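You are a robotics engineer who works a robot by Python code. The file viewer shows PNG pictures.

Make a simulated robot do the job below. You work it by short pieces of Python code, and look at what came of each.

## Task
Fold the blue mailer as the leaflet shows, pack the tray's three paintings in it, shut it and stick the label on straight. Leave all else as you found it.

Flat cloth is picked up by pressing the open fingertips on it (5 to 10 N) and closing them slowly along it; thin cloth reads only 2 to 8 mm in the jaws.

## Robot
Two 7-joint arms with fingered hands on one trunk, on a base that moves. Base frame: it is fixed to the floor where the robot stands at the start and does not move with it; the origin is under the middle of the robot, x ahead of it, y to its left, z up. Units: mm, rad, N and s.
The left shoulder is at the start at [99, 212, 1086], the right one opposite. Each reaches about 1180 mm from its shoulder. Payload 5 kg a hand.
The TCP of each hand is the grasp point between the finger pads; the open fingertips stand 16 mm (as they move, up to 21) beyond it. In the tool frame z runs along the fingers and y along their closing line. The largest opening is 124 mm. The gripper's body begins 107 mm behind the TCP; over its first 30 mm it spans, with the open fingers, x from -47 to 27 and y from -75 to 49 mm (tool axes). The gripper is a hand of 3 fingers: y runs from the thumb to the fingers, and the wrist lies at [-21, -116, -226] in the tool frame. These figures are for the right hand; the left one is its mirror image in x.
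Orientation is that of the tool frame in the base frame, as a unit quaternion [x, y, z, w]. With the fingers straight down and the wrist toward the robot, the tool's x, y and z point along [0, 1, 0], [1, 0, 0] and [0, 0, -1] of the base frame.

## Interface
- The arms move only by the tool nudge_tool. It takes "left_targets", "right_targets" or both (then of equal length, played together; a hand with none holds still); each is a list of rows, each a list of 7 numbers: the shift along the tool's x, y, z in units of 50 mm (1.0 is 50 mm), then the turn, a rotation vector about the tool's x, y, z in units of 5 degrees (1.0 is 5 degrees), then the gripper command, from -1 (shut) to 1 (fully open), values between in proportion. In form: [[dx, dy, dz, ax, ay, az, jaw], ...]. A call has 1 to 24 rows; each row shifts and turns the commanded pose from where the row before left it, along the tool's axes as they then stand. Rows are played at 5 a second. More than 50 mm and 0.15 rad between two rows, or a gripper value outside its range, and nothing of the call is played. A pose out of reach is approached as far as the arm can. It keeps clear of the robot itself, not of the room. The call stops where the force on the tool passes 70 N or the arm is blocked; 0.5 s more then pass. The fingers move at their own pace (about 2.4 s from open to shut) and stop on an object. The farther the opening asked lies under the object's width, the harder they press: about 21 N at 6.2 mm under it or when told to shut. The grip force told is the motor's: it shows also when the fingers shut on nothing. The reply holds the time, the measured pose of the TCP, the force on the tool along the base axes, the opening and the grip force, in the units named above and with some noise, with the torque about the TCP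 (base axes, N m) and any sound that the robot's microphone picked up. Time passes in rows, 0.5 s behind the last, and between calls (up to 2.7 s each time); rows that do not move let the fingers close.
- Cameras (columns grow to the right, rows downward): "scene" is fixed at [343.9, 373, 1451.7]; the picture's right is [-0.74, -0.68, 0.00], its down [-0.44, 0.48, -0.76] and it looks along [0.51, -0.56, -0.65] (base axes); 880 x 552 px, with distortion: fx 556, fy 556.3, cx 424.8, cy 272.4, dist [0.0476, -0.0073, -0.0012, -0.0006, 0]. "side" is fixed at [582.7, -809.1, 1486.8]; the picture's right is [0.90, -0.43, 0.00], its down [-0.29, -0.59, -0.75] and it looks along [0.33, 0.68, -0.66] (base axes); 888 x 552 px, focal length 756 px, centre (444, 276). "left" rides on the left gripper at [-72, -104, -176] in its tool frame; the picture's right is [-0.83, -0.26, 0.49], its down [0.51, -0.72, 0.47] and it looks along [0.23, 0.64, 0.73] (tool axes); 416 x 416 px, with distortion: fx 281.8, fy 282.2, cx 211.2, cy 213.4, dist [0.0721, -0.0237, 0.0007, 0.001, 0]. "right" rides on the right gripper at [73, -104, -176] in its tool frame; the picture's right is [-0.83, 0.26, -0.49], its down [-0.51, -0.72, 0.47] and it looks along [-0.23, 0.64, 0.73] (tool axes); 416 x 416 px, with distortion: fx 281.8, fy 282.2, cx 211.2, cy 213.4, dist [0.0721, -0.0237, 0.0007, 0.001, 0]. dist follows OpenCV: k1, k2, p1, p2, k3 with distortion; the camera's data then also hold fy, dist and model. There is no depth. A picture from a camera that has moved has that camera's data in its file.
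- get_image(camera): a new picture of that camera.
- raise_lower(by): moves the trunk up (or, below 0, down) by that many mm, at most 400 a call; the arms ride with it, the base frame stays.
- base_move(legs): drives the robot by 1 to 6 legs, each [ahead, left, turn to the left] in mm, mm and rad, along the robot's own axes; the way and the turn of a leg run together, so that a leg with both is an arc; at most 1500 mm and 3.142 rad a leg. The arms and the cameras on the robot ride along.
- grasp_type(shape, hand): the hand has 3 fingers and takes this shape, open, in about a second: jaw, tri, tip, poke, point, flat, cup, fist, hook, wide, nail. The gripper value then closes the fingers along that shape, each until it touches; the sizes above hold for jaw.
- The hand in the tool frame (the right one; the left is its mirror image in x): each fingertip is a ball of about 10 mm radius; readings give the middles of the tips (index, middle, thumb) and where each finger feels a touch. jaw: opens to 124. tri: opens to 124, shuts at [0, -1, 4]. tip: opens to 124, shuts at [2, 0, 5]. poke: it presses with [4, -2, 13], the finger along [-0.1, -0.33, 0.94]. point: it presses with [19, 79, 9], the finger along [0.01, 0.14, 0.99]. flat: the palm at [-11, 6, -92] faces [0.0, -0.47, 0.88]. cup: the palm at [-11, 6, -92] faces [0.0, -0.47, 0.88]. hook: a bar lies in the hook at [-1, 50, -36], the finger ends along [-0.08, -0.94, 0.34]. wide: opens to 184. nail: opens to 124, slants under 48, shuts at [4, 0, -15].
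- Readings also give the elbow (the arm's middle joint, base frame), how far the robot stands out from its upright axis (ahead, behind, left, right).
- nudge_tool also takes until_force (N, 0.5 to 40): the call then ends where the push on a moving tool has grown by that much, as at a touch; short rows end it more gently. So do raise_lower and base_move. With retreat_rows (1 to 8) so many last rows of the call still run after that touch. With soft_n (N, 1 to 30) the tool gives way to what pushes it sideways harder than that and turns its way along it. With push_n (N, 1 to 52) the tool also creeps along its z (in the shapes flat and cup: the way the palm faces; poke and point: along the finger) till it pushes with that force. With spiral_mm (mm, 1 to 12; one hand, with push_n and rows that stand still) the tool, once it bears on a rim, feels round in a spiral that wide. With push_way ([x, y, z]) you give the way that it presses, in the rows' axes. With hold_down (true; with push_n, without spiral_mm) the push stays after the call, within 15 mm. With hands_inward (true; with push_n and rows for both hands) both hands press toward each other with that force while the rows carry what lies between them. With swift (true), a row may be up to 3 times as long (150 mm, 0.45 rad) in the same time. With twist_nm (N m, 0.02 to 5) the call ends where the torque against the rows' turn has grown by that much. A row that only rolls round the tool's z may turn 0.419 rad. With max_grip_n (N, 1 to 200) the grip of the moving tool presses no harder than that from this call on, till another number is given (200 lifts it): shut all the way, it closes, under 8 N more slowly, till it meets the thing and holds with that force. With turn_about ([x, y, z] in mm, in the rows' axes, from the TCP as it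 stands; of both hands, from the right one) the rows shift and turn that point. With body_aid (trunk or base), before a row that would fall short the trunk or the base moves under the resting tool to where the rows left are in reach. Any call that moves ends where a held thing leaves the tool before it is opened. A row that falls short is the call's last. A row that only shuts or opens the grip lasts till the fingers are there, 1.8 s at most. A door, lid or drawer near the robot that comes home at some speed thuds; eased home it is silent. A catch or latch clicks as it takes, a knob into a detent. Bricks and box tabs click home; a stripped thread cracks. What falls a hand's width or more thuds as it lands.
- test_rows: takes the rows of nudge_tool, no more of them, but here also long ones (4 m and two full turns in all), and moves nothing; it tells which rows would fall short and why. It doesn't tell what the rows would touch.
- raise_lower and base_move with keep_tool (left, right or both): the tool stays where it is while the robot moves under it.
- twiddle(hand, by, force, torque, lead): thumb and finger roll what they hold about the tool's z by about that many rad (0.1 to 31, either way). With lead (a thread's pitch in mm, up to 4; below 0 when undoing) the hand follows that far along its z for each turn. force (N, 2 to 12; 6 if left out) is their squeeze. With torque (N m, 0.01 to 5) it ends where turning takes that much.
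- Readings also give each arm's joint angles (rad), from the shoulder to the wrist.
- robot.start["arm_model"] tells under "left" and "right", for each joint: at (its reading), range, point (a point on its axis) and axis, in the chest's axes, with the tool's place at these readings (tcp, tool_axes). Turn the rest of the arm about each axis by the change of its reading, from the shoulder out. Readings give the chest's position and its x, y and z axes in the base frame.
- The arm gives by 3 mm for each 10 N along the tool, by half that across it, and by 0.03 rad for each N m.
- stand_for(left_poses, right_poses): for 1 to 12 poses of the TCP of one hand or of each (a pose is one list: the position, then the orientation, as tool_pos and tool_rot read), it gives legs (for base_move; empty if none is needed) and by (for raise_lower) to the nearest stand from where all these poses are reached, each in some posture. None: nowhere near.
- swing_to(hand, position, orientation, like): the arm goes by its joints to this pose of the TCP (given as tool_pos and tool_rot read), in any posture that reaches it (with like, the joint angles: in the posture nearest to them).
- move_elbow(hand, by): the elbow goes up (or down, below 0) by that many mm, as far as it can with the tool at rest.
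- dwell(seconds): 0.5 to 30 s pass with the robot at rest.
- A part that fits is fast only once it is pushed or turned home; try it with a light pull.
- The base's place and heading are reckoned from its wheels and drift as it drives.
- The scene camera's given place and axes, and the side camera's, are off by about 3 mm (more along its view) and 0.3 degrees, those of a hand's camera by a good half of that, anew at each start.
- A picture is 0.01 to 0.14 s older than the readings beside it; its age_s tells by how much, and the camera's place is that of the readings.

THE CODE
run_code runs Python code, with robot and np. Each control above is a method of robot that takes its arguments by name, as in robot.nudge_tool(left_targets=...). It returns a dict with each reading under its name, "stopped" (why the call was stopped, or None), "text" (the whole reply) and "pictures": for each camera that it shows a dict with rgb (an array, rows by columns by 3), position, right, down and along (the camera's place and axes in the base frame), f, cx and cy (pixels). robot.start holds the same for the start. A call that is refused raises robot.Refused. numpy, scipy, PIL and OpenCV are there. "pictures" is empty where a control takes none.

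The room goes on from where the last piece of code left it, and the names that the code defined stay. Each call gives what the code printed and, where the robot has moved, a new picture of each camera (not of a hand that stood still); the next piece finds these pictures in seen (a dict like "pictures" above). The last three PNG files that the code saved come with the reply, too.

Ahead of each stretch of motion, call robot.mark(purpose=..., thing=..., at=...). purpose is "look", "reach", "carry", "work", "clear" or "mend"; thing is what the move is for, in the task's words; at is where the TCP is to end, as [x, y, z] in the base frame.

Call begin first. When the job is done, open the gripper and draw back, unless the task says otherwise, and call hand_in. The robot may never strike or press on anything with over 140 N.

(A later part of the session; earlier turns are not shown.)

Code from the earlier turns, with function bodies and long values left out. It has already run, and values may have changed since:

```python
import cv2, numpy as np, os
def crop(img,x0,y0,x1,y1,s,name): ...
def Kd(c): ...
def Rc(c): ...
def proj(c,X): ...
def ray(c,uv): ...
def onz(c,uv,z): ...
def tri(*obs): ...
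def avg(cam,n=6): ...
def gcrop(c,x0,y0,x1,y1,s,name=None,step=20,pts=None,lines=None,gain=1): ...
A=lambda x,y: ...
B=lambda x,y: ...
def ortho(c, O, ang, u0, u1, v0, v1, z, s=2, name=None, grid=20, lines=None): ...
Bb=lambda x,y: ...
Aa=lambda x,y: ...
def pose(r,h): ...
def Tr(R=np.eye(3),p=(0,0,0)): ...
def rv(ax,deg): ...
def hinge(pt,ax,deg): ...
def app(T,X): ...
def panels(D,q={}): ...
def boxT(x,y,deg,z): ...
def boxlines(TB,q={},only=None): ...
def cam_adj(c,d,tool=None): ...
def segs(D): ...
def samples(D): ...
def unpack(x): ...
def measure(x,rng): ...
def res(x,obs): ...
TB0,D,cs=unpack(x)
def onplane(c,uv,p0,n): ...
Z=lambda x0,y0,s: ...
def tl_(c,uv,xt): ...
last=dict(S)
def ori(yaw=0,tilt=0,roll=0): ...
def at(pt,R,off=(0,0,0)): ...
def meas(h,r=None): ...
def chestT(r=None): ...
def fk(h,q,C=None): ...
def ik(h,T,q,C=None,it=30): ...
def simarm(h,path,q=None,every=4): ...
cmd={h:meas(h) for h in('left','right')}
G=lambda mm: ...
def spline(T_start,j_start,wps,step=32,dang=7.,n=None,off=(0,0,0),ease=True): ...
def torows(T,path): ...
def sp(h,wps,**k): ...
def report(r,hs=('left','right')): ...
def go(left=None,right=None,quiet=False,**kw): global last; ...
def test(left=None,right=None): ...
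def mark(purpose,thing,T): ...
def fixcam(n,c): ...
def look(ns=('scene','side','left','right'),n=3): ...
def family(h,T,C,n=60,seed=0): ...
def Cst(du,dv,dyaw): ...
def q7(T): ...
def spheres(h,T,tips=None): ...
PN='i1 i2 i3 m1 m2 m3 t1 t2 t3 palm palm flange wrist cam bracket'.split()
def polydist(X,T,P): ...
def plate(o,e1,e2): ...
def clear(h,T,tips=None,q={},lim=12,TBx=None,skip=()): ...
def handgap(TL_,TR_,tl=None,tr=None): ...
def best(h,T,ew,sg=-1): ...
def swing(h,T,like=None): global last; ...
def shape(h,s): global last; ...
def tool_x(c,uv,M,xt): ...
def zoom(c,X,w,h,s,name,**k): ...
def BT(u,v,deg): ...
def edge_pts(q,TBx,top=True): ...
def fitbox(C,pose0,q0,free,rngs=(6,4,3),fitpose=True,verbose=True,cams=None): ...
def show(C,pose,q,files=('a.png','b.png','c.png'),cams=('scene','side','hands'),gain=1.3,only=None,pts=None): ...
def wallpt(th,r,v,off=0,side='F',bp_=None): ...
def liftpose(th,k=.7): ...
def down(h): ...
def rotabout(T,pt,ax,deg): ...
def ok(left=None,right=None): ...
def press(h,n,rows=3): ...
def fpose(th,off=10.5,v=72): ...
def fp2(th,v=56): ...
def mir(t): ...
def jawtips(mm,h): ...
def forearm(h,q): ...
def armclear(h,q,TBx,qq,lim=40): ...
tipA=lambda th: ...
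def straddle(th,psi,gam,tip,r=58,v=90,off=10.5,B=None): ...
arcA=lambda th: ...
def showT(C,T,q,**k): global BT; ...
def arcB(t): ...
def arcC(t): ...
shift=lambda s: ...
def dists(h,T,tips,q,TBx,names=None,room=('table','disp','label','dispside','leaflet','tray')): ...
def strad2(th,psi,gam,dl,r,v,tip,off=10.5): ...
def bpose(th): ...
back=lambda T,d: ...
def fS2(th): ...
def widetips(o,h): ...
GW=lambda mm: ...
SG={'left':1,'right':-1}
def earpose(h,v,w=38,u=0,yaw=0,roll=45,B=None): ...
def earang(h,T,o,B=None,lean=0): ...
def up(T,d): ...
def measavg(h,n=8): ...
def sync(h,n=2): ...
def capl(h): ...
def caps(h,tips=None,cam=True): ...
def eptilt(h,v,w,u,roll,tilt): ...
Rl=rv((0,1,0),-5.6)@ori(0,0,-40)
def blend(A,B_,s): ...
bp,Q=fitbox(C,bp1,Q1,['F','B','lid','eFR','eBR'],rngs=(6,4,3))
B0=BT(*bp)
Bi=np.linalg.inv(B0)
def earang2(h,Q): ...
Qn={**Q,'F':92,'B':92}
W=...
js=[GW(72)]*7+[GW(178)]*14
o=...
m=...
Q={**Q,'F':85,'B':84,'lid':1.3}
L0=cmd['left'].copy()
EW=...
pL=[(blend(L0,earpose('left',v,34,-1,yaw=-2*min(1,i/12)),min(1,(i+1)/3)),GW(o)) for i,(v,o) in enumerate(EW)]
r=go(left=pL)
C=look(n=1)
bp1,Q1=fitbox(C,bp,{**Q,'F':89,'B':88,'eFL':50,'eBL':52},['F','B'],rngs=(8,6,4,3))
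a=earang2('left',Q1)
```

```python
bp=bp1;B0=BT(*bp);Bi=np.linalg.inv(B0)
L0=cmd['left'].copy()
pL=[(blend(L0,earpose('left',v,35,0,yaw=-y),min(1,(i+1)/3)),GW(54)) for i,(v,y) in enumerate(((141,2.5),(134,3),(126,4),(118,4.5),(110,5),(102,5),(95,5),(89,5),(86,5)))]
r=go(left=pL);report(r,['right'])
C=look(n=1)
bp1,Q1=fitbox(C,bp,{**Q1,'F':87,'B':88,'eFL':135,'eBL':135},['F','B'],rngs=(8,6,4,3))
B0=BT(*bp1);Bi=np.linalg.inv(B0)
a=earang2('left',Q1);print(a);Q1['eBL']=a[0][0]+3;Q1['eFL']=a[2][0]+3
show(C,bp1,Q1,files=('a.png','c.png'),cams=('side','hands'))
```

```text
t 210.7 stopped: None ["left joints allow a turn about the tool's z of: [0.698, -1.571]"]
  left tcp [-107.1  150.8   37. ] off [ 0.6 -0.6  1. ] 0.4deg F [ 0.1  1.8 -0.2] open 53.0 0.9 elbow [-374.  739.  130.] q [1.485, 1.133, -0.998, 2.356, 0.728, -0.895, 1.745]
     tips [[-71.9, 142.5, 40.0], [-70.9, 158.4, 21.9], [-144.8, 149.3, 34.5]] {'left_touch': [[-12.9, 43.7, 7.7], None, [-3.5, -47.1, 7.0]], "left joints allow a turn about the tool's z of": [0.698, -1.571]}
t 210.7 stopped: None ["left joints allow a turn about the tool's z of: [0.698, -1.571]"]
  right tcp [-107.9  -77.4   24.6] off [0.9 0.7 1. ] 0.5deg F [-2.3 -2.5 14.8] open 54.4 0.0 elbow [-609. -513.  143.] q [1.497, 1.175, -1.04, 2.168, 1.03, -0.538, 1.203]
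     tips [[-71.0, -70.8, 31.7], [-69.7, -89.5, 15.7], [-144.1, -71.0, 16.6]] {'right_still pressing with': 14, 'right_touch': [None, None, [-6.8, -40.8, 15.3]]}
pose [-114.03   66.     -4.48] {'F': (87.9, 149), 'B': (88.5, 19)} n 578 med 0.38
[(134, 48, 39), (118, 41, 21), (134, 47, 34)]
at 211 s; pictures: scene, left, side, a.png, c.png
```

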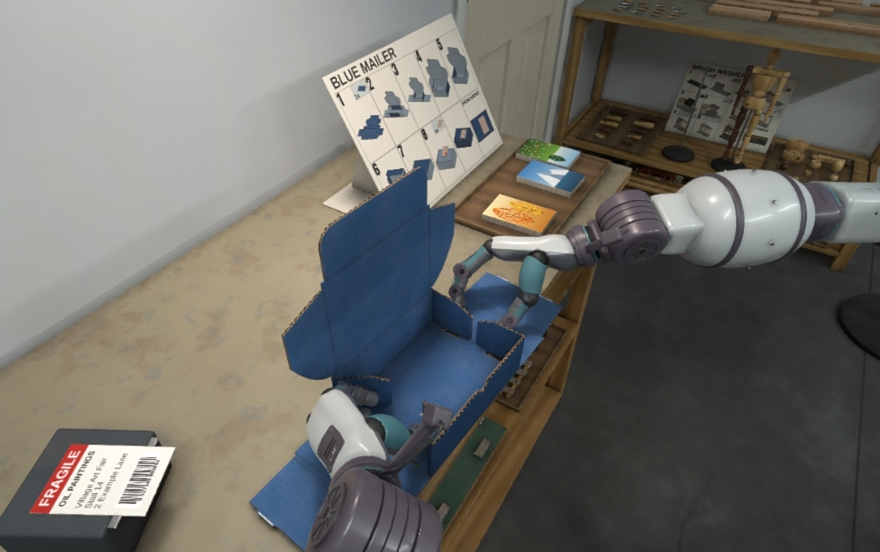

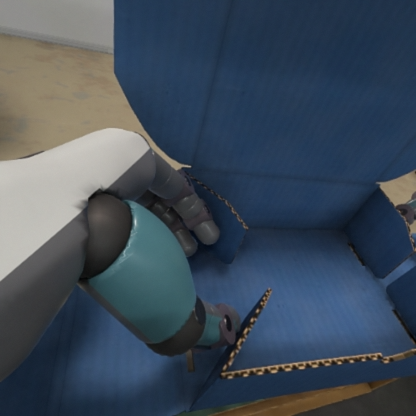

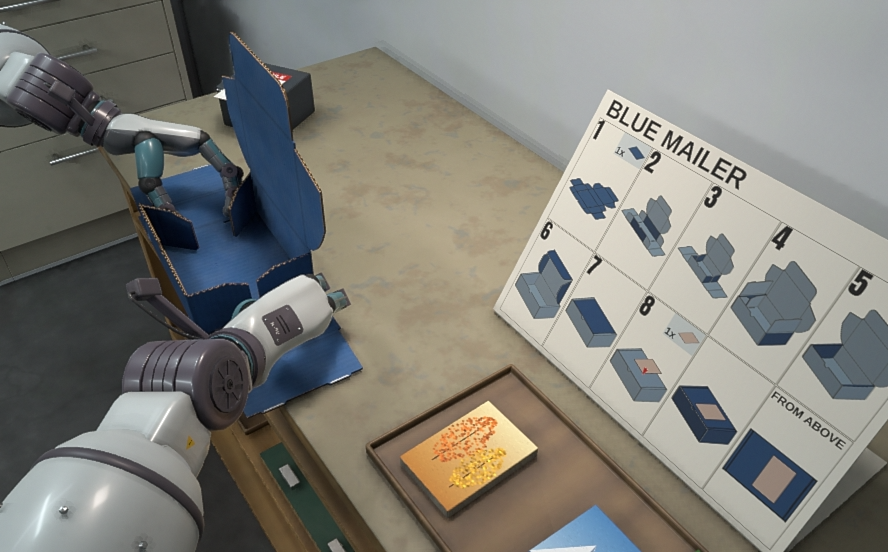

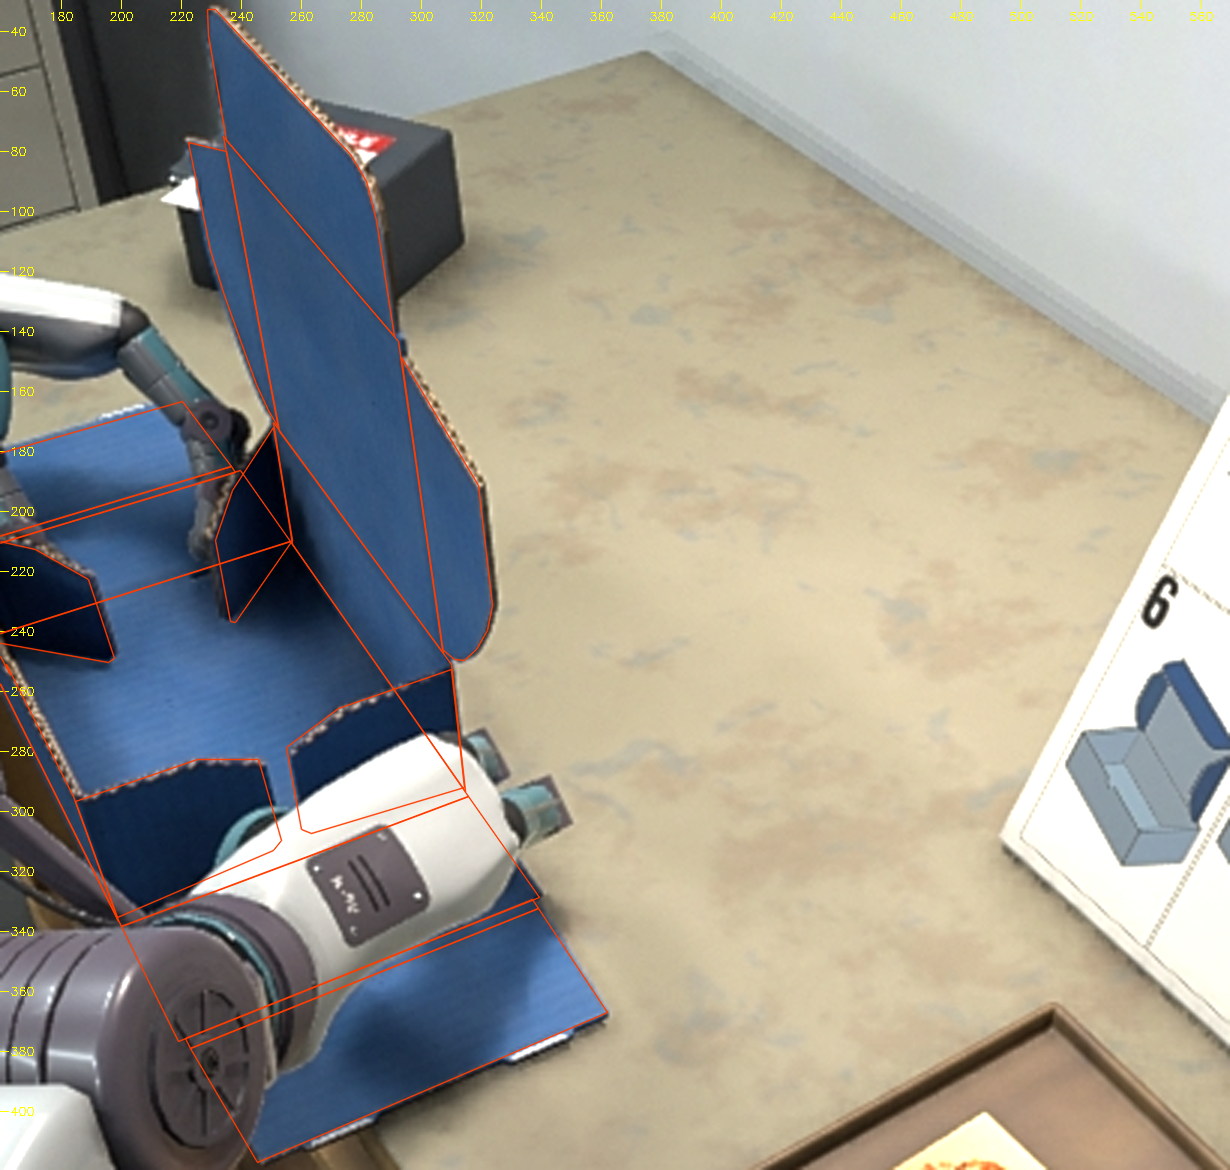

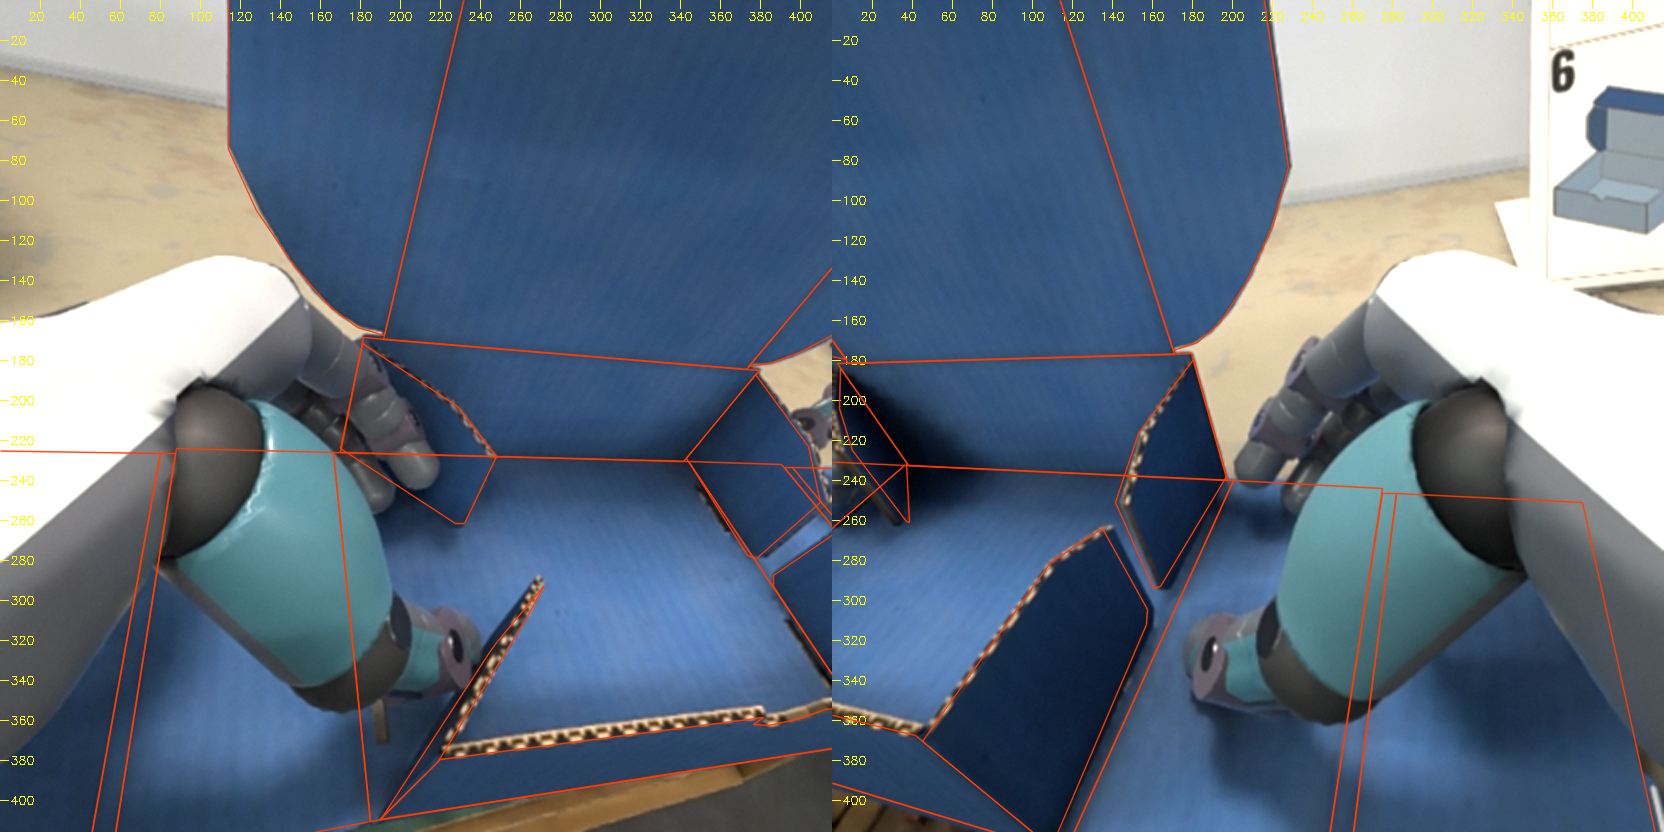

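```python
bp=bp1;Q={**Q1,'eFL':92,'eBL':92,'eFR':91,'eBR':92}
RlP=rv((0,1,0),-6.0)@ori(0,0,-30)
TLp=B0@at((-8,36,27),RlP)
print([app(Bi@TLp,t).round(1) for t in widetips(60,'left')],clear('left',up(TLp,(0,0,-6)),widetips(60,'left'),Q,TBx=B0,lim=15))
W=[(earpose('left',118,38,-1,yaw=-3),None),(eptilt('left',134,62,-8,42,0),None),(eptilt('left',122,97,-14,38,0),None),(eptilt('left',70,97,-14,32,0),None),(B0@at((-10,40,62),rv((0,1,0),-4)@ori(0,0,-30)),None),(TLp,None)]
pL=[(T,GW(60)) for T,j in sp('left',W,n=19)]
for i,(T,j) in enumerate(pL):
    c=clear('left',T,widetips(60,'left'),Q,TBx=B0,lim=8)
    if i>2: print(i,app(Bi,T[:3,3]).round(),c)
qLp=simarm('left',pL)
print(armclear('left',qLp,B0,Q))
```

```text
[array([31.7, 26. , 31.8]), array([33.1, 47.4, 18.9]), array([-47.5,  34.5,  20.2])] {'floor': ('t3', 1.2), 'F': ('t1', -9.1), 'B': ('m1', 10.2), 'lid': ('m1', 12.8), 'eFL': ('t1', 11.7), 'eBL': ('m1', 10.2), 'table': ('t3', 3.2)}
3 [ -4. 128.  47.] {'eFL': ('t3', 7.7), 'eBL': ('i3', 4.2)}
4 [ -7. 134.  60.] {}
5 [-10. 133.  74.] {}
6 [-12. 128.  89.] {}
7 [-14. 122.  97.] {}
8 [-15. 112.  97.] {}
9 [-15.  98.  97.] {'eBL': ('m3', 7.5)}
10 [-15.  82.  97.] {}
11 [-14.  69.  97.] {}
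12 [-13.  59.  92.] {}
13 [-12.  49.  81.] {}
14 [-10.  42.  67.] {}
15 [-10.  39.  55.] {}
16 [-9. 37. 42.] {'F': ('t1', 4.8)}
17 [-8. 36. 32.] {'F': ('t1', -4.0)}
18 [-8. 36. 27.] {'floor': ('t3', 7.2), 'F': ('t1', -7.2)}
left 0 [ 1.48  1.15 -1.    2.35  0.74 -0.88  1.74] err 0.000 elbow [-383.  744.  136.] wrist [-223.  334.  180.]
left 4 [ 1.55  1.26 -1.    2.35  0.96 -0.81  1.54] err 0.000 elbow [-409.  772.  178.] wrist [-214.  376.  213.]
left 8 [ 1.67  1.17 -0.98  2.38  1.01 -1.04  1.54] err 0.000 elbow [-370.  748.  178.] wrist [-223.  339.  267.]
left 12 [ 1.74  0.99 -1.04  2.37  0.89 -1.25  1.6 ] err 0.000 elbow [-308.  691.  156.] wrist [-231.  270.  272.]
left 16 [ 1.66  0.94 -1.11  2.37  0.67 -1.23  1.63] err 0.000 elbow [-303.  673.  124.] wrist [-241.  245.  217.]
left 18 [ 1.63  0.94 -1.12  2.37  0.62 -1.21  1.63] err 0.000 elbow [-308.  674.  116.] wrist [-243.  244.  199.]
{}
at 211 s; pictures: none, as the robot has not moved
```

```python
RlP=rv((0,1,0),-6.5)@ori(0,0,-30)
TLp=B0@at((-1,36,26),RlP)
print(clear('left',up(TLp,(0,0,-5)),widetips(60,'left'),Q,TBx=B0,lim=12))
W=[(earpose('left',118,38,-1,yaw=-3),None),(eptilt('left',134,62,-8,42,0),None),(eptilt('left',122,98,-14,38,0),None),(eptilt('left',70,98,-14,32,0),None),(B0@at((-7,40,62),rv((0,1,0),-4)@ori(0,0,-30)),None),(TLp,None)]
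pL=[(T,GW(62)) for T,j in sp('left',W,n=19)]
mark('reach','floor panel of the mailer',TLp)
r=go(left=pL);report(r,['right'])
C=look(n=2)
bp1,Q1=fitbox(C,bp,Q,['F','B','lid'],rngs=(6,4,3))
show(C,bp1,Q1,files=('a.png','c.png'),cams=('side','hands'))
```

```text
{'floor': ('t3', 0.9), 'F': ('t1', -2.6), 'B': ('m1', 3.5), 'lid': ('m1', 6.7), 'eFL': ('t1', 11.4), 'eBL': ('m1', 10.4), 'table': ('t3', 2.9)}
t 215.1 stopped: None ["left joints allow a turn about the tool's z of: [0.873, -1.571]"]
  left tcp [-112.8  103.1   27.6] off [-0.6  1.1  0.6] 0.3deg F [-0.5 -0.8  0.8] open 62.4 0.0 elbow [-307.  673.  117.] q [1.634, 0.942, -1.117, 2.358, 0.628, -1.199, 1.618]
     tips [[-73.2, 90.2, 31.5], [-70.0, 111.4, 20.3], [-154.2, 105.6, 20.4]] {"left joints allow a turn about the tool's z of": [0.873, -1.571]}
t 215.1 stopped: None ["left joints allow a turn about the tool's z of: [0.873, -1.571]"]
  right tcp [-108.   -77.1   24.7] off [0.8 1.1 1.1] 0.5deg F [-0.7 -1.4 14.2] open 54.0 0.0 elbow [-609. -513.  143.] q [1.499, 1.175, -1.038, 2.168, 1.028, -0.539, 1.206]
     tips [[-71.2, -70.5, 31.8], [-69.9, -89.2, 15.8], [-144.3, -70.7, 16.7]] {'right_still pressing with': 14, 'right_touch': [None, None, [-6.5, -40.2, 14.7]]}
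pose [-114.01   66.58   -4.42] {'F': (86.8, 91), 'B': (85.8, 29), 'lid': (1.4, 11)} n 526 med 0.32
at 215 s; pictures: scene, left, side, a.png, c.png
```

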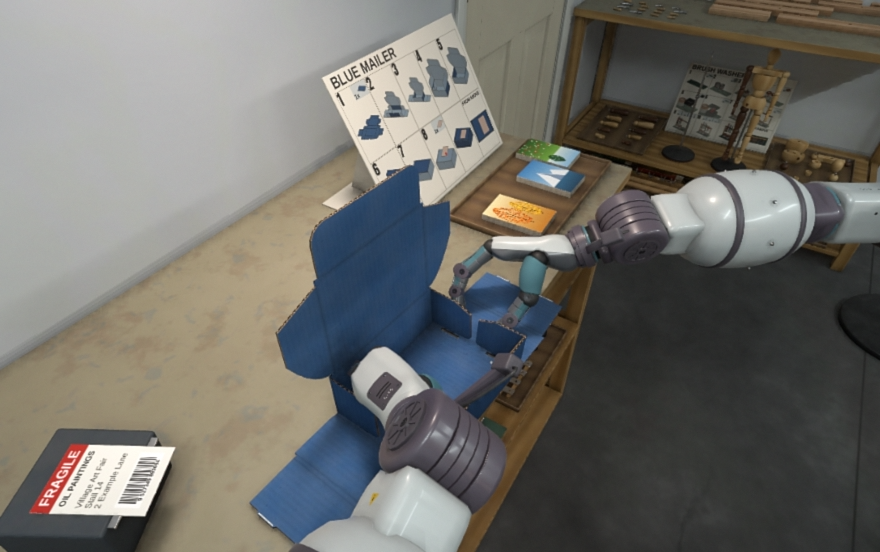

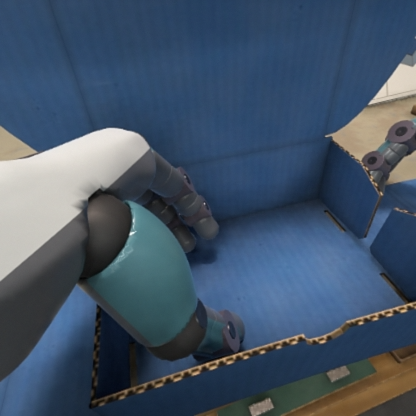

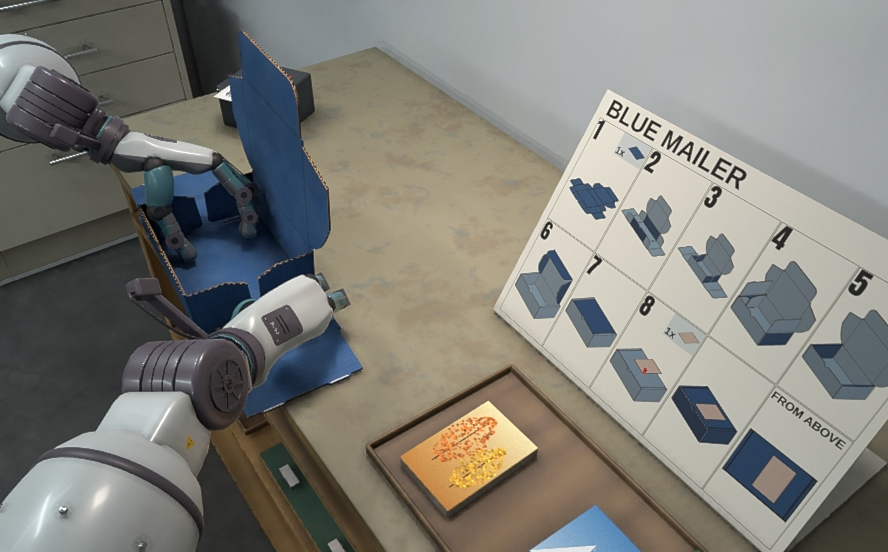

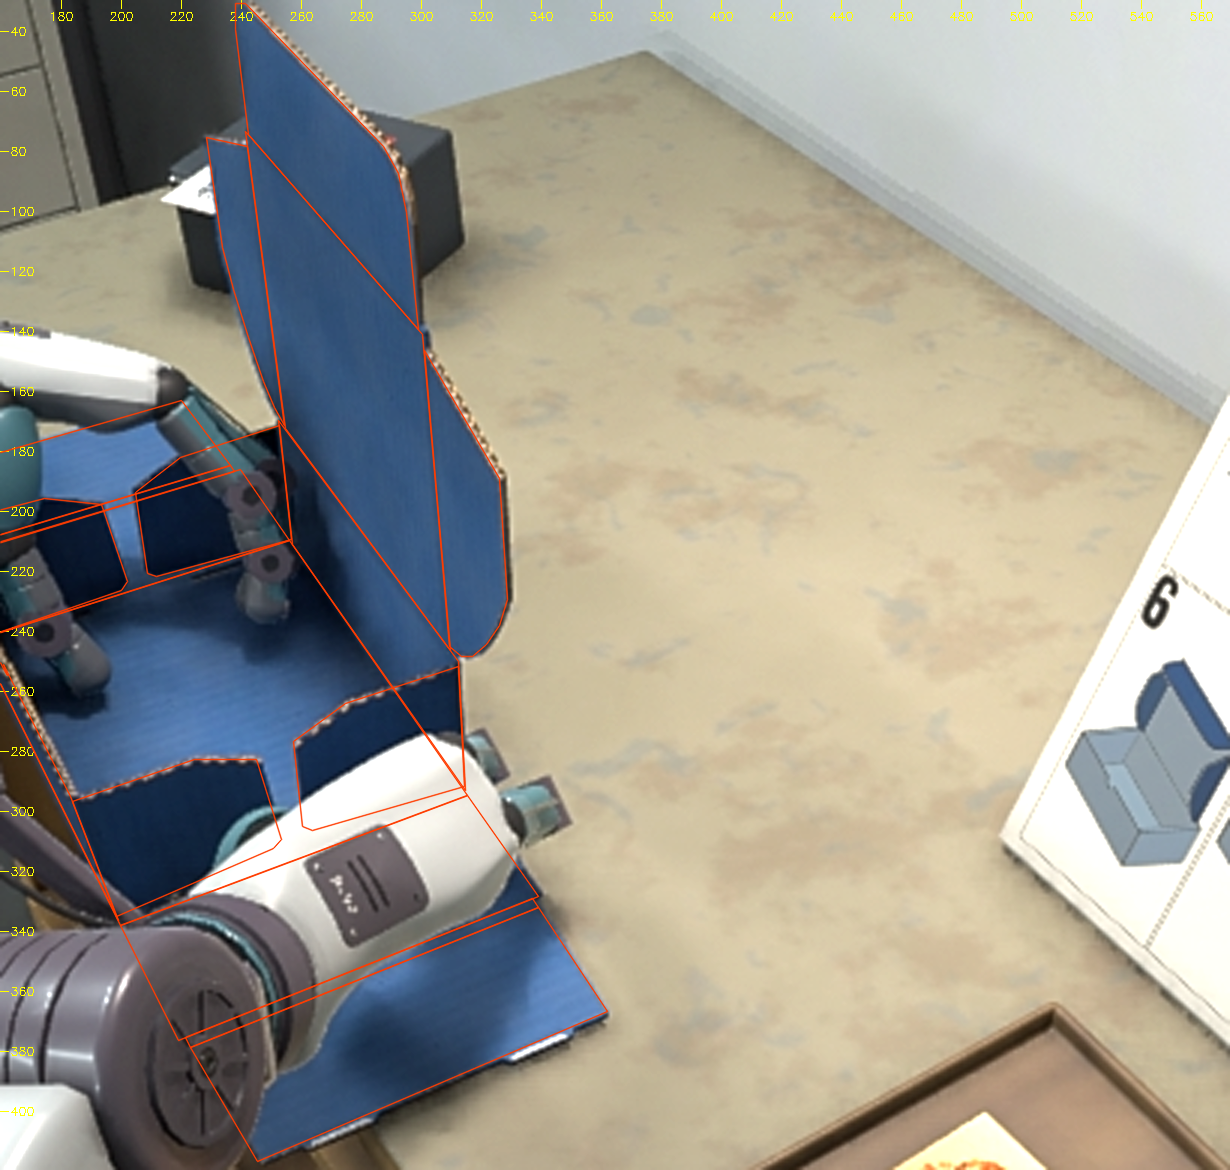

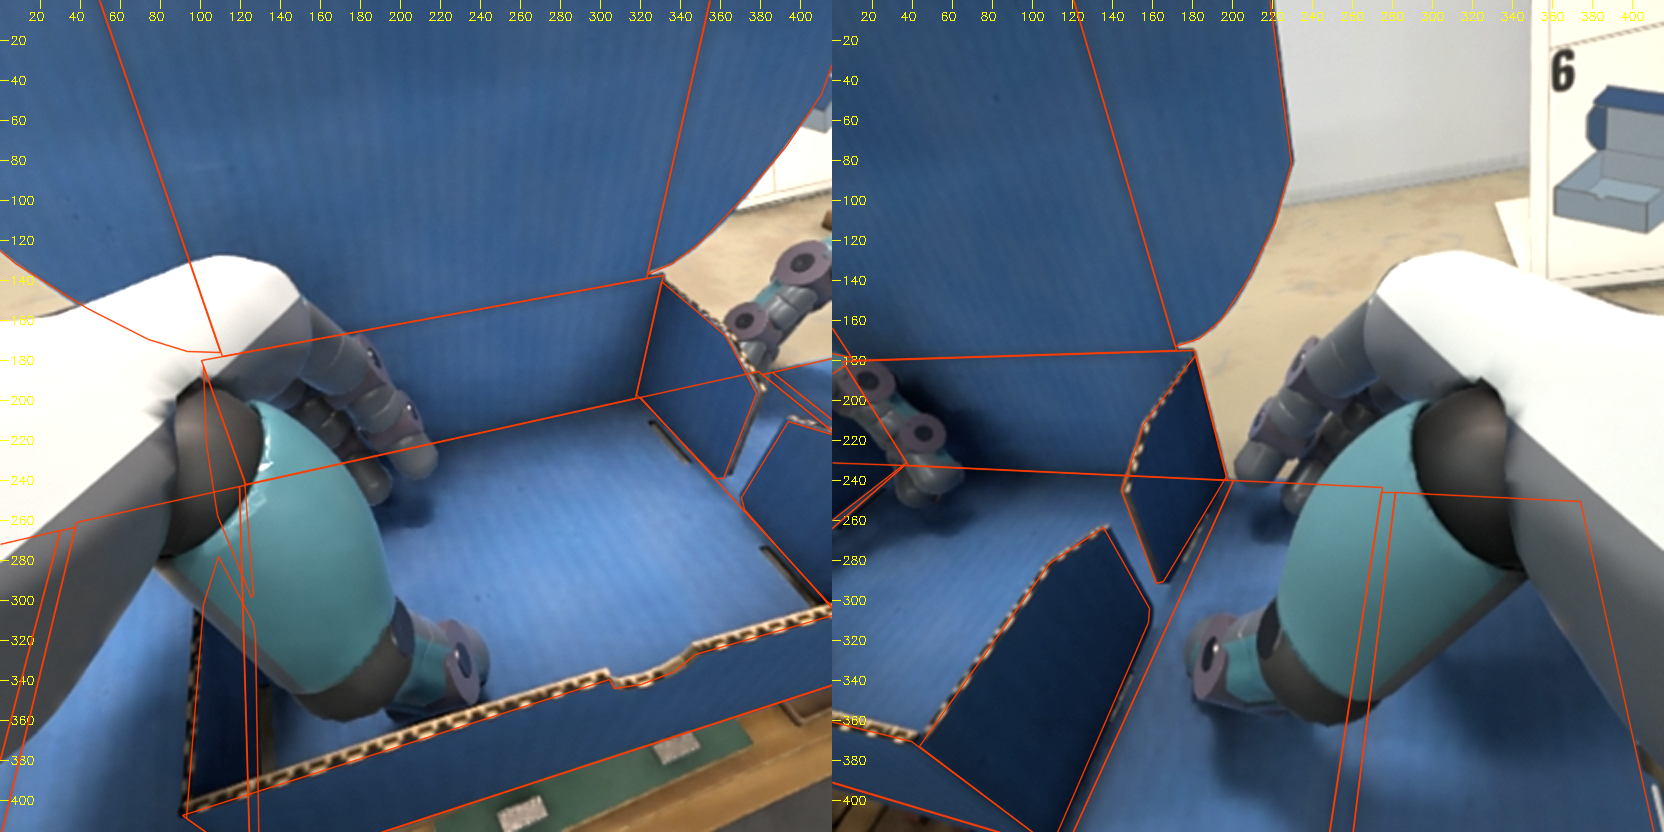

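```python
bp=bp1;B0=BT(*bp);Bi=np.linalg.inv(B0);Q={**Q1,'eFL':88,'eBL':89}
mark('work','hold the mailer down',cmd['left'])
r=press('left',15,rows=5)
print([app(Bi@meas('left'),t).round(1) for t in last['left_fingertips']])
def wori(h,p,t,yaw=0): return rv((0,1,0),-p)@ori(-SG[h]*(90+yaw),t,0)
def wpose(h,u,v,w,p,t,o,yaw=0,tip=1):
    return B0@at((u,SG[h]*v,w),wori(h,p,t,yaw),widetips(o,h)[tip])
def segd(P,a,b):
    d=b-a;s=np.clip(((P-a[...,None,:])*d[...,None,:]).sum(-1)/(d*d).sum(-1)[...,None],0,1)
    return np.linalg.norm(P-a[...,None,:]-s[...,None]*d[...,None,:],axis=-1),s
def chain(th,io):
    th=np.radians(th);io=np.radians(io);e=lambda a:np.stack([np.cos(a),np.sin(a)],-1)
    p0=np.zeros(np.shape(th)+(2,))+[D['b'],0];p1=p0+72*e(th);p2=p1+6*e(th+io/2);return p0,p1,p2,p2+D['hi']*e(th+io)
def wingsim(h,path,os_,ratio=.5,st=(0.,0.),verbose=True):
    """quasi-static side wall; ratio: stiffness of the top pair / base crease"""
    out=[];th0,io0=st;mx=np.array(st,float)
    for i,((T,_),o) in enumerate(zip(path,os_)):
        X,rr,ID=spheres(h,Bi@T,widetips(o,h));k=(ID<11)&(np.abs(X[:,0])<74+rr);X,rr,ID=X[k],rr[k],ID[k]
        re=np.sqrt(np.maximum(rr**2-np.maximum(np.abs(X[:,0])-74,0)**2,0));P=np.c_[SG[h]*X[:,1],X[:,2]]
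        TH,IO=np.meshgrid(np.clip(th0+np.arange(-14,22.1,1),0,91),np.clip(io0+np.arange(-20,32.1,1),0,182));TH=TH.ravel();IO=IO.ravel()
        p0,p1,p2,p3=chain(TH,IO)
        if len(P)==0: out.append((th0,io0));continue
        d1,s1=segd(P,p0,p1);d2,s2=segd(P,p2,p3);pen=np.minimum((d1-re-1).min(1),(d2-re-1).min(1))
        n1=np.stack([np.sin(np.radians(TH)),-np.cos(np.radians(TH))],-1);n2=np.stack([np.sin(np.radians(TH+IO)),-np.cos(np.radians(TH+IO))],-1)
        tipk=np.isin(ID,(2,5));side=(((P[tipk][None]-p2[:,None])*n2[:,None]).sum(-1)>0)|(s2[:,tipk]<=0)|(s2[:,tipk]>=1)
        def en(a,m): return np.where(a>m,a*a/2,m*m/2-m*(m-a)+1.4*(m-a)**2)
        E=en(TH,mx[0])+ratio*en(IO,mx[1])+1e4*np.maximum(-pen,0)**2+1e6*(~side).any(1)
        j=E.argmin();th0,io0=TH[j],IO[j];mx=np.maximum(mx,[th0,io0]);out.append((th0,io0))
        a=(d1[j]-re-1);b=(d2[j]-re-1)
        if verbose: print(i,'th %.0f io %.0f'%(th0,io0),'outer',PN[ID[a.argmin()]],'%.0f r%.0f'%(a.min(),72*s1[j,a.argmin()]),'inner',PN[ID[b.argmin()]],'%.0f r%.0f u%.0f'%(b.min(),69*s2[j,b.argmin()],X[b.argmin(),0]),
           {k:v for k,v in clear(h,T,widetips(o,h),{**Q,**QW},TBx=B0,lim=7,skip=[x+h[0].upper() for x in 'osi']).items()})
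    return out
QW={}
O=36
def pol(a,R=100): return D['b']+R*np.cos(np.radians(a)),R*np.sin(np.radians(a))
KF=[(-60,*pol(-16,102),60,0),(-59,*pol(5,102),59,3),(-56,*pol(30,102),56,12),(-48,*pol(55,102),50,25),(-38,*pol(80,103),43,36),(-30,*pol(98,104),38,42)]
Wk=[wpose('right',*k,O) for k in KF]
Wk+=[wpose('right',-14,120.5,56,35,42,O,tip=2),wpose('right',-16,120.5,48,33,24,O,tip=2),wpose('right',-18,120.5,42,31,6,O,tip=2)]
for T in Wk: print([app(Bi@T,t).round() for t in widetips(O,'right')])
pW=spline(Wk[0],GW(O),[(T,None) for T in Wk[1:]],step=14,dang=6,off=widetips(O,'right')[1])
print(len(pW));o_=wingsim('right',pW,[O]*len(pW))
```

```text
t 216.6 stopped: None ["left joints allow a turn about the tool's z of: [0.873, -1.571]"]
  left tcp [-113.4  104.3   24.2] off [0. 0. 0.] 0.0deg F [ 0.3  3.7 16.5] open 62.1 0.2 elbow [-309.  677.  112.] q [1.62, 0.946, -1.114, 2.354, 0.632, -1.189, 1.618]
     tips [[-73.8, 91.4, 27.7], [-70.3, 111.6, 15.7], [-154.3, 104.1, 18.2]] {'left_mean force': [-0.82, 2.65, 11.98], 'left_still pressing with': 15, 'left_touch': [None, None, [5.8, -44.1, 16.4]], "left joints allow a turn about the tool's z of": [0.873, -1.571]}
[array([38.2, 27.8, 26.7]), array([40.1, 48.2, 14.7]), array([-43.1,  34.3,  17.2])]
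[array([ -73., -207.,  -50.]), array([ -60., -207.,  -28.]), array([ -70., -263.,  -41.])]
[array([ -72., -210.,  -12.]), array([ -59., -210.,    9.]), array([ -66., -266.,   -5.])]
[array([ -70., -197.,   31.]), array([ -56., -197.,   51.]), array([ -57., -252.,   32.])]
[array([ -64., -167.,   65.]), array([ -48., -167.,   84.]), array([ -42., -219.,   57.])]
[array([ -57., -127.,   85.]), array([ -38., -126.,  101.]), array([ -28., -173.,   68.])]
[array([-50., -94.,  88.]), array([-30., -94., 103.]), array([ -20., -137.,   65.])]
[array([-42., -78.,  81.]), array([-22., -78.,  95.]), array([ -14., -120.,   56.])]
[array([-35., -69.,  61.]), array([-14., -69.,  74.]), array([ -16., -121.,   48.])]
[array([-28., -65.,  41.]), array([ -6., -65.,  54.]), array([ -18., -120.,   42.])]
24
0 th 2 io 0 outer m2 6 r72 inner m2 1 r5 u-81 {}
1 th 11 io 0 outer m2 6 r72 inner m2 0 r7 u-81 {}
2 th 19 io 5 outer m2 8 r72 inner m2 0 r9 u-81 {}
3 th 27 io 6 outer m2 11 r72 inner m2 0 r13 u-80 {}
4 th 34 io 13 outer m2 14 r72 inner m2 0 r16 u-80 {}
5 th 40 io 19 outer m2 16 r72 inner m2 0 r19 u-79 {}
6 th 44 io 27 outer m2 19 r72 inner m2 0 r24 u-78 {}
7 th 48 io 34 outer i3 16 r72 inner m2 0 r33 u-81 {}
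8 th 51 io 41 outer i3 9 r72 inner m2 0 r39 u-78 {}
9 th 54 io 45 outer i3 4 r72 inner i3 0 r2 u-64 {}
10 th 64 io 38 outer i3 4 r72 inner i3 0 r2 u-61 {}
11 th 73 io 38 outer i3 4 r72 inner i3 0 r2 u-59 {}
12 th 82 io 34 outer i3 4 r72 inner i3 -0 r3 u-57 {}
13 th 91 io 32 outer i3 4 r72 inner i3 0 r3 u-54 {}
14 th 91 io 64 outer i3 5 r72 inner i3 -3 r7 u-52 {}
15 th 87 io 96 outer t3 6 r64 inner i3 0 r19 u-47 {}
16 th 91 io 105 outer t3 -0 r56 inner i3 0 r22 u-42 {'eFR': ('t3', 3.3)}
17 th 91 io 113 outer t3 -1 r53 inner i3 -1 r26 u-39 {'eFR': ('t3', 2.6)}
18 th 91 io 122 outer t3 -1 r50 inner i3 -0 r30 u-37 {'eFR': ('t3', 2.8)}
19 th 91 io 130 outer t3 -0 r48 inner i3 0 r33 u-35 {'eFR': ('t3', 3.2)}
20 th 91 io 135 outer t3 0 r46 inner i3 -0 r38 u-33 {'eFR': ('t3', 3.5)}
21 th 91 io 140 outer t3 -0 r44 inner i3 0 r42 u-31 {'eFR': ('t3', 3.4)}
22 th 91 io 143 outer t3 -0 r42 inner i3 0 r46 u-29 {'eFR': ('t3', 3.3)}
23 th 91 io 144 outer t3 -0 r42 inner i3 -0 r48 u-28 {'eFR': ('t3', 3.2)}
at 217 s; pictures: scene, left, side
```

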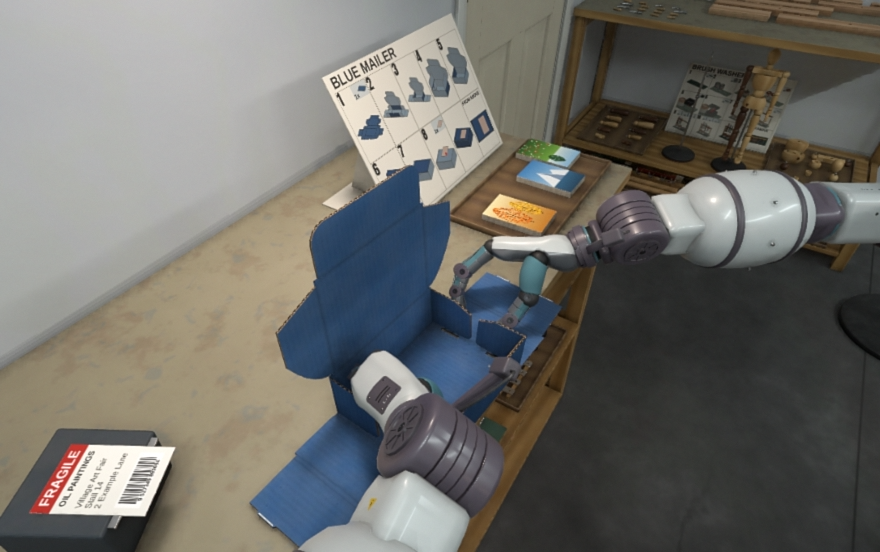

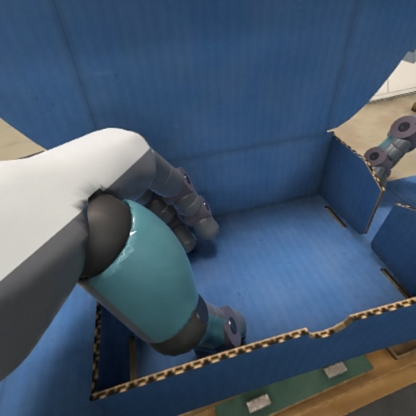

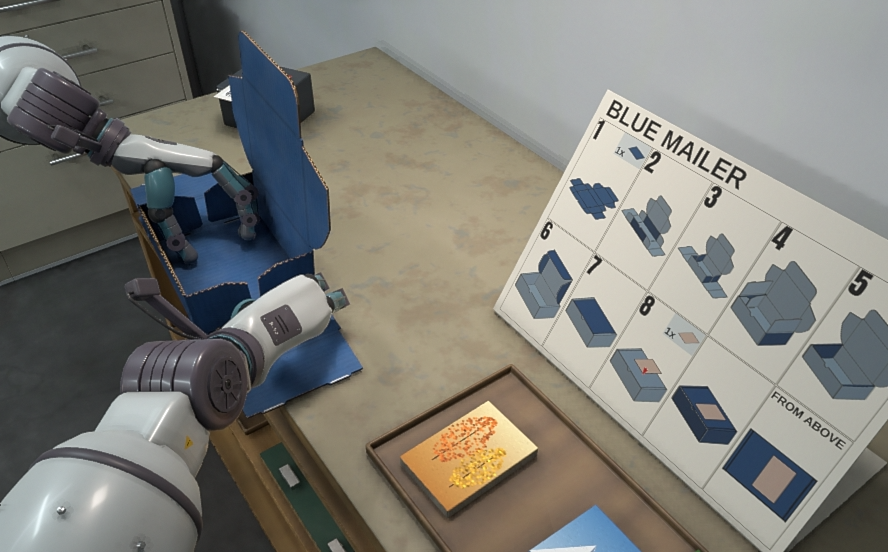

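```python
O=44
def wingkeys(h):
    KF=[(-59,*pol(-16,108),60,0,1),(-58,*pol(5,110),59,3,1),(-54,*pol(30,114),56,12,1),(-60,*pol(55,102),49,24,0),(-52,*pol(78,107),42,34,0),(-45,*pol(96,110),38,38,0),(-40,73,99,36,38,0)]
    Wk=[wpose(h,u,v,w,p,t,O,tip=k) for u,v,w,p,t,k in KF]
    Wk+=[wpose(h,-12,121.,56,34,32,O,tip=2),wpose(h,-15,121.,49,32,18,O,tip=2),wpose(h,-18,121.,45,30,5,O,tip=2)]
    return Wk
Wk=wingkeys('right')
for T in Wk: print([app(Bi@T,t).round() for t in widetips(O,'right')])
pW=spline(Wk[0],GW(O),[(T,None) for T in Wk[1:]],step=16,dang=6,off=widetips(O,'right')[1])
print(len(pW));o_=wingsim('right',pW,[O]*len(pW))
print('soft');o_=wingsim('right',pW[:17],[O]*17,ratio=.3)
print('stiff',wingsim('right',pW,[O]*len(pW),ratio=1.2,verbose=False))
# way from the pin to the start under the overhang
Tpre=wpose('right',-100,212,-22,62,0,O)
W=[(up(cmd['right'],(-3,-6,36)),None),(B0@at((-50,-180,70),rv((0,1,0),-25)@ori(35,0,32)),None),(B0@at((-112,-228,30),rv((0,1,0),-52)@ori(75,0,8)),None),(Tpre,None),(Wk[0],None)]
pA=sp('right',W,step=30,dang=8);pA=[(T,GW(O)) for T,j in pA]
for i,(T,j) in enumerate(pA): print(i,app(Bi,T[:3,3]).round(),clear('right',up(T,(0,0,-6*(1-i/len(pA)))),widetips(O,'right'),Q,TBx=B0,lim=10))
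q=simarm('right',pA+pW)
print([handgap(meas('left'),T,last['left_fingertips'],widetips(O,'right')) for T,j in pW[12::2]])
```

```text
[array([ -72., -212.,  -51.]), array([ -59., -212.,  -30.]), array([ -69., -276.,  -43.])]
[array([ -71., -218.,  -12.]), array([ -58., -218.,   10.]), array([ -65., -282.,   -5.])]
[array([ -68., -207.,   37.]), array([ -54., -207.,   57.]), array([ -54., -270.,   37.])]
[array([ -60., -167.,   84.]), array([ -43., -167.,  102.]), array([ -35., -226.,   74.])]
[array([ -52., -131.,  105.]), array([ -33., -130.,  121.]), array([ -22., -185.,   85.])]
[array([-45., -97., 109.]), array([-25., -97., 124.]), array([ -14., -148.,   85.])]
[array([-40., -73.,  99.]), array([-20., -73., 113.]), array([ -10., -124.,   73.])]
[array([-38., -66.,  78.]), array([-17., -66.,  92.]), array([ -12., -121.,   56.])]
[array([-32., -60.,  60.]), array([-11., -60.,  73.]), array([ -15., -121.,   49.])]
[array([-28., -57.,  44.]), array([ -6., -57.,  56.]), array([ -18., -121.,   45.])]
24
0 th 1 io 1 outer m2 10 r72 inner m2 0 r13 u-79 {}
1 th 10 io 4 outer m2 13 r72 inner m2 0 r15 u-79 {}
2 th 18 io 7 outer m2 15 r72 inner m2 0 r17 u-83 {}
3 th 25 io 14 outer m2 19 r72 inner m2 0 r22 u-83 {}
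4 th 32 io 18 outer m2 23 r72 inner m2 0 r27 u-82 {}
5 th 37 io 24 outer m2 28 r72 inner m2 0 r34 u-81 {}
6 th 39 io 34 outer i3 26 r72 inner m2 0 r41 u-79 {}
7 th 42 io 41 outer i3 21 r72 inner m2 0 r48 u-76 {}
8 th 43 io 50 outer i3 19 r72 inner m2 -0 r60 u-77 {}
9 th 46 io 53 outer i3 21 r72 inner m2 0 r68 u-74 {}
10 th 54 io 51 outer i3 22 r72 inner i3 0 r25 u-58 {}
11 th 61 io 52 outer i3 25 r72 inner i3 0 r28 u-55 {}
12 th 61 io 67 outer t3 33 r72 inner i3 0 r36 u-52 {}
13 th 55 io 86 outer t3 19 r72 inner i3 0 r53 u-49 {}
14 th 45 io 88 outer t3 22 r72 inner t3 0 r26 u-15 {}
15 th 45 io 110 outer t3 26 r72 inner t3 -0 r31 u-12 {}
16 th 39 io 129 outer t2 32 r72 inner t3 0 r42 u-10 {}
17 th 33 io 144 outer t3 31 r44 inner t3 0 r46 u-12 {'eFR': ('t3', 4.5)}
18 th 30 io 152 outer t3 27 r37 inner t3 0 r48 u-13 {'eFR': ('t3', 3.8)}
19 th 30 io 155 outer t3 25 r36 inner t3 0 r47 u-14 {'eFR': ('t3', 3.7)}
20 th 29 io 157 outer t3 23 r35 inner t3 0 r47 u-15 {'eFR': ('t3', 3.8)}
21 th 28 io 159 outer t3 22 r33 inner t3 0 r48 u-16 {'eFR': ('t3', 3.9)}
22 th 27 io 160 outer t3 22 r32 inner t3 0 r48 u-18 {'eFR': ('t3', 3.8)}
23 th 28 io 161 outer t3 21 r32 inner t3 0 r48 u-18 {'eFR': ('t3', 3.7)}
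soft
0 th 1 io 1 outer m2 10 r72 inner m2 0 r13 u-79 {}
1 th 10 io 4 outer m2 13 r72 inner m2 0 r15 u-79 {}
2 th 17 io 12 outer m2 15 r72 inner m2 0 r16 u-83 {}
3 th 22 io 25 outer m2 18 r72 inner m2 0 r22 u-83 {}
4 th 28 io 31 outer m2 23 r72 inner m2 0 r28 u-82 {}
5 th 31 io 40 outer i3 26 r72 inner m2 0 r36 u-81 {}
6 th 31 io 52 outer i3 22 r72 inner m2 0 r46 u-79 {}
7 th 30 io 63 outer i3 21 r72 inner m2 0 r58 u-76 {}
8 th 31 io 69 outer i3 25 r72 inner m2 0 r68 u-73 {}
9 th 39 io 68 outer i3 26 r72 inner i3 0 r29 u-60 {}
10 th 35 io 85 outer i3 40 r72 inner i3 0 r44 u-58 {}
11 th 21 io 70 outer t3 49 r72 inner t3 8 r52 u-26 {}
12 th 28 io 68 outer t3 39 r72 inner t3 0 r45 u-22 {}
13 th 33 io 80 outer t3 33 r72 inner t3 0 r38 u-18 {}
14 th 35 io 97 outer t3 34 r72 inner t3 -0 r39 u-15 {}
15 th 32 io 115 outer t3 42 r67 inner t3 0 r48 u-12 {}
16 th 29 io 130 outer t3 43 r49 inner t3 0 r55 u-10 {}
stiff [(np.float64(1.0), np.float64(1.0)), (np.float64(10.0), np.float64(4.0)), (np.float64(19.0), np.float64(3.0)), (np.float64(27.0), np.float64(6.0)), (np.float64(34.0), np.float64(11.0)), (np.float64(41.0), np.float64(12.0)), (np.float64(46.0), np.float64(16.0)), (np.float64(53.0), np.float64(16.0)), (np.float64(56.0), np.float64(24.0)), (np.float64(61.0), np.float64(25.0)), (np.float64(62.0), np.float64(31.0)), (np.float64(70.0), np.float64(25.0)), (np.float64(77.0), np.float64(27.0)), (np.float64(85.0), np.float64(26.0)), (np.float64(91.0), np.float64(31.0)), (np.float64(91.0), np.float64(52.0)), (np.float64(91.0), np.float64(72.0)), (np.float64(91.0), np.float64(96.0)), (np.float64(91.0), np.float64(111.0)), (np.float64(91.0), np.float64(118.0)), (np.float64(91.0), np.float64(125.0)), (np.float64(91.0), np.float64(130.0)), (np.float64(91.0), np.float64(134.0)), (np.float64(91.0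), np.float64(136.0))]
0 [  16. -146.   40.] {}
1 [  13. -151.   60.] {}
2 [   6. -156.   63.] {}
3 [  -6. -162.   66.] {}
4 [ -20. -167.   68.] {}
5 [ -34. -172.   69.] {}
6 [ -46. -178.   70.] {}
7 [ -56. -184.   70.] {}
8 [ -66. -189.   68.] {}
9 [ -76. -195.   65.] {}
10 [ -86. -201.   61.] {}
11 [ -95. -207.   56.] {}
12 [-102. -213.   50.] {}
13 [-108. -219.   43.] {}
14 [-111. -225.   35.] {}
15 [-112. -230.   24.] {}
16 [-112. -236.    1.] {}
17 [-112. -241.  -24.] {}
18 [-108. -245.  -36.] {}
19 [ -85. -245.  -41.] {}
20 [ -71. -244.  -41.] {'oR': ('m2', 7.6), 'sR': ('m2', 7.3), 'iR': ('m2', 6.3)}
right 0 [ 1.52  1.19 -1.03  2.18  1.07 -0.55  1.19] err 0.000 elbow [-611. -515.  152.] wrist [-263. -242.  165.]
right 4 [ 1.65  1.27 -1.09  2.18  1.51 -0.55  0.47] err 0.000 elbow [-632. -527.  192.] wrist [-271. -271.  209.]
right 8 [ 1.65  1.36 -1.07  2.27  1.64 -0.59 -0.11] err 0.000 elbow [-668. -535.  215.] wrist [-309. -275.  232.]
right 12 [ 1.59  1.5  -1.1   2.43  1.39 -0.45 -0.43] err 0.000 elbow [-728. -538.  245.] wrist [-380. -266.  214.]
right 16 [ 1.47  1.58 -1.22  2.48  0.78 -0.22 -0.51] err 0.000 elbow [-760. -536.  257.] wrist [-427. -266.  143.]
right 20 [ 1.5   1.49 -1.34  2.37  0.52 -0.17 -0.53] err 0.000 elbow [-726. -537.  225.] wrist [-397. -273.   91.]
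right 24 [ 1.84  1.53 -1.54  2.34  1.75 -0.19 -1.62] err 0.000 elbow [-739. -538.  249.] wrist [-380. -301.  143.]
right 28 [ 1.89  1.48 -1.43  2.25  2.39 -0.43 -2.06] err 0.000 elbow [-713. -539.  247.] wrist [-331. -320.  191.]
right 32 [ 1.9   1.33 -1.37  2.12  2.63 -0.64 -2.07] err 0.000 elbow [-645. -534.  231.] wrist [-262. -311.  209.]
right 36 [ 1.9   1.19 -1.37  2.04  2.7  -0.68 -2.  ] err 0.000 elbow [-579. -518.  211.] wrist [-213. -269.  198.]
right 40 [ 2.22  1.14 -1.72  2.14  2.29 -0.47 -1.52] err 0.000 elbow [-549. -512.  267.] wrist [-228. -212.  213.]
right 44 [ 2.62  0.99 -2.11  2.22  1.65 -0.42 -0.72] err 0.000 elbow [-506. -483.  368.] wrist [-241. -149.  247.]
[('t3', 'i3', 163), ('t2', 'i3', 139), ('t2', 'i3', 110), ('t3', 'i3', 91), ('t3', 'i3', 81), ('t3', 'i2', 75)]
at 217 s; pictures: none, as the robot has not moved
```

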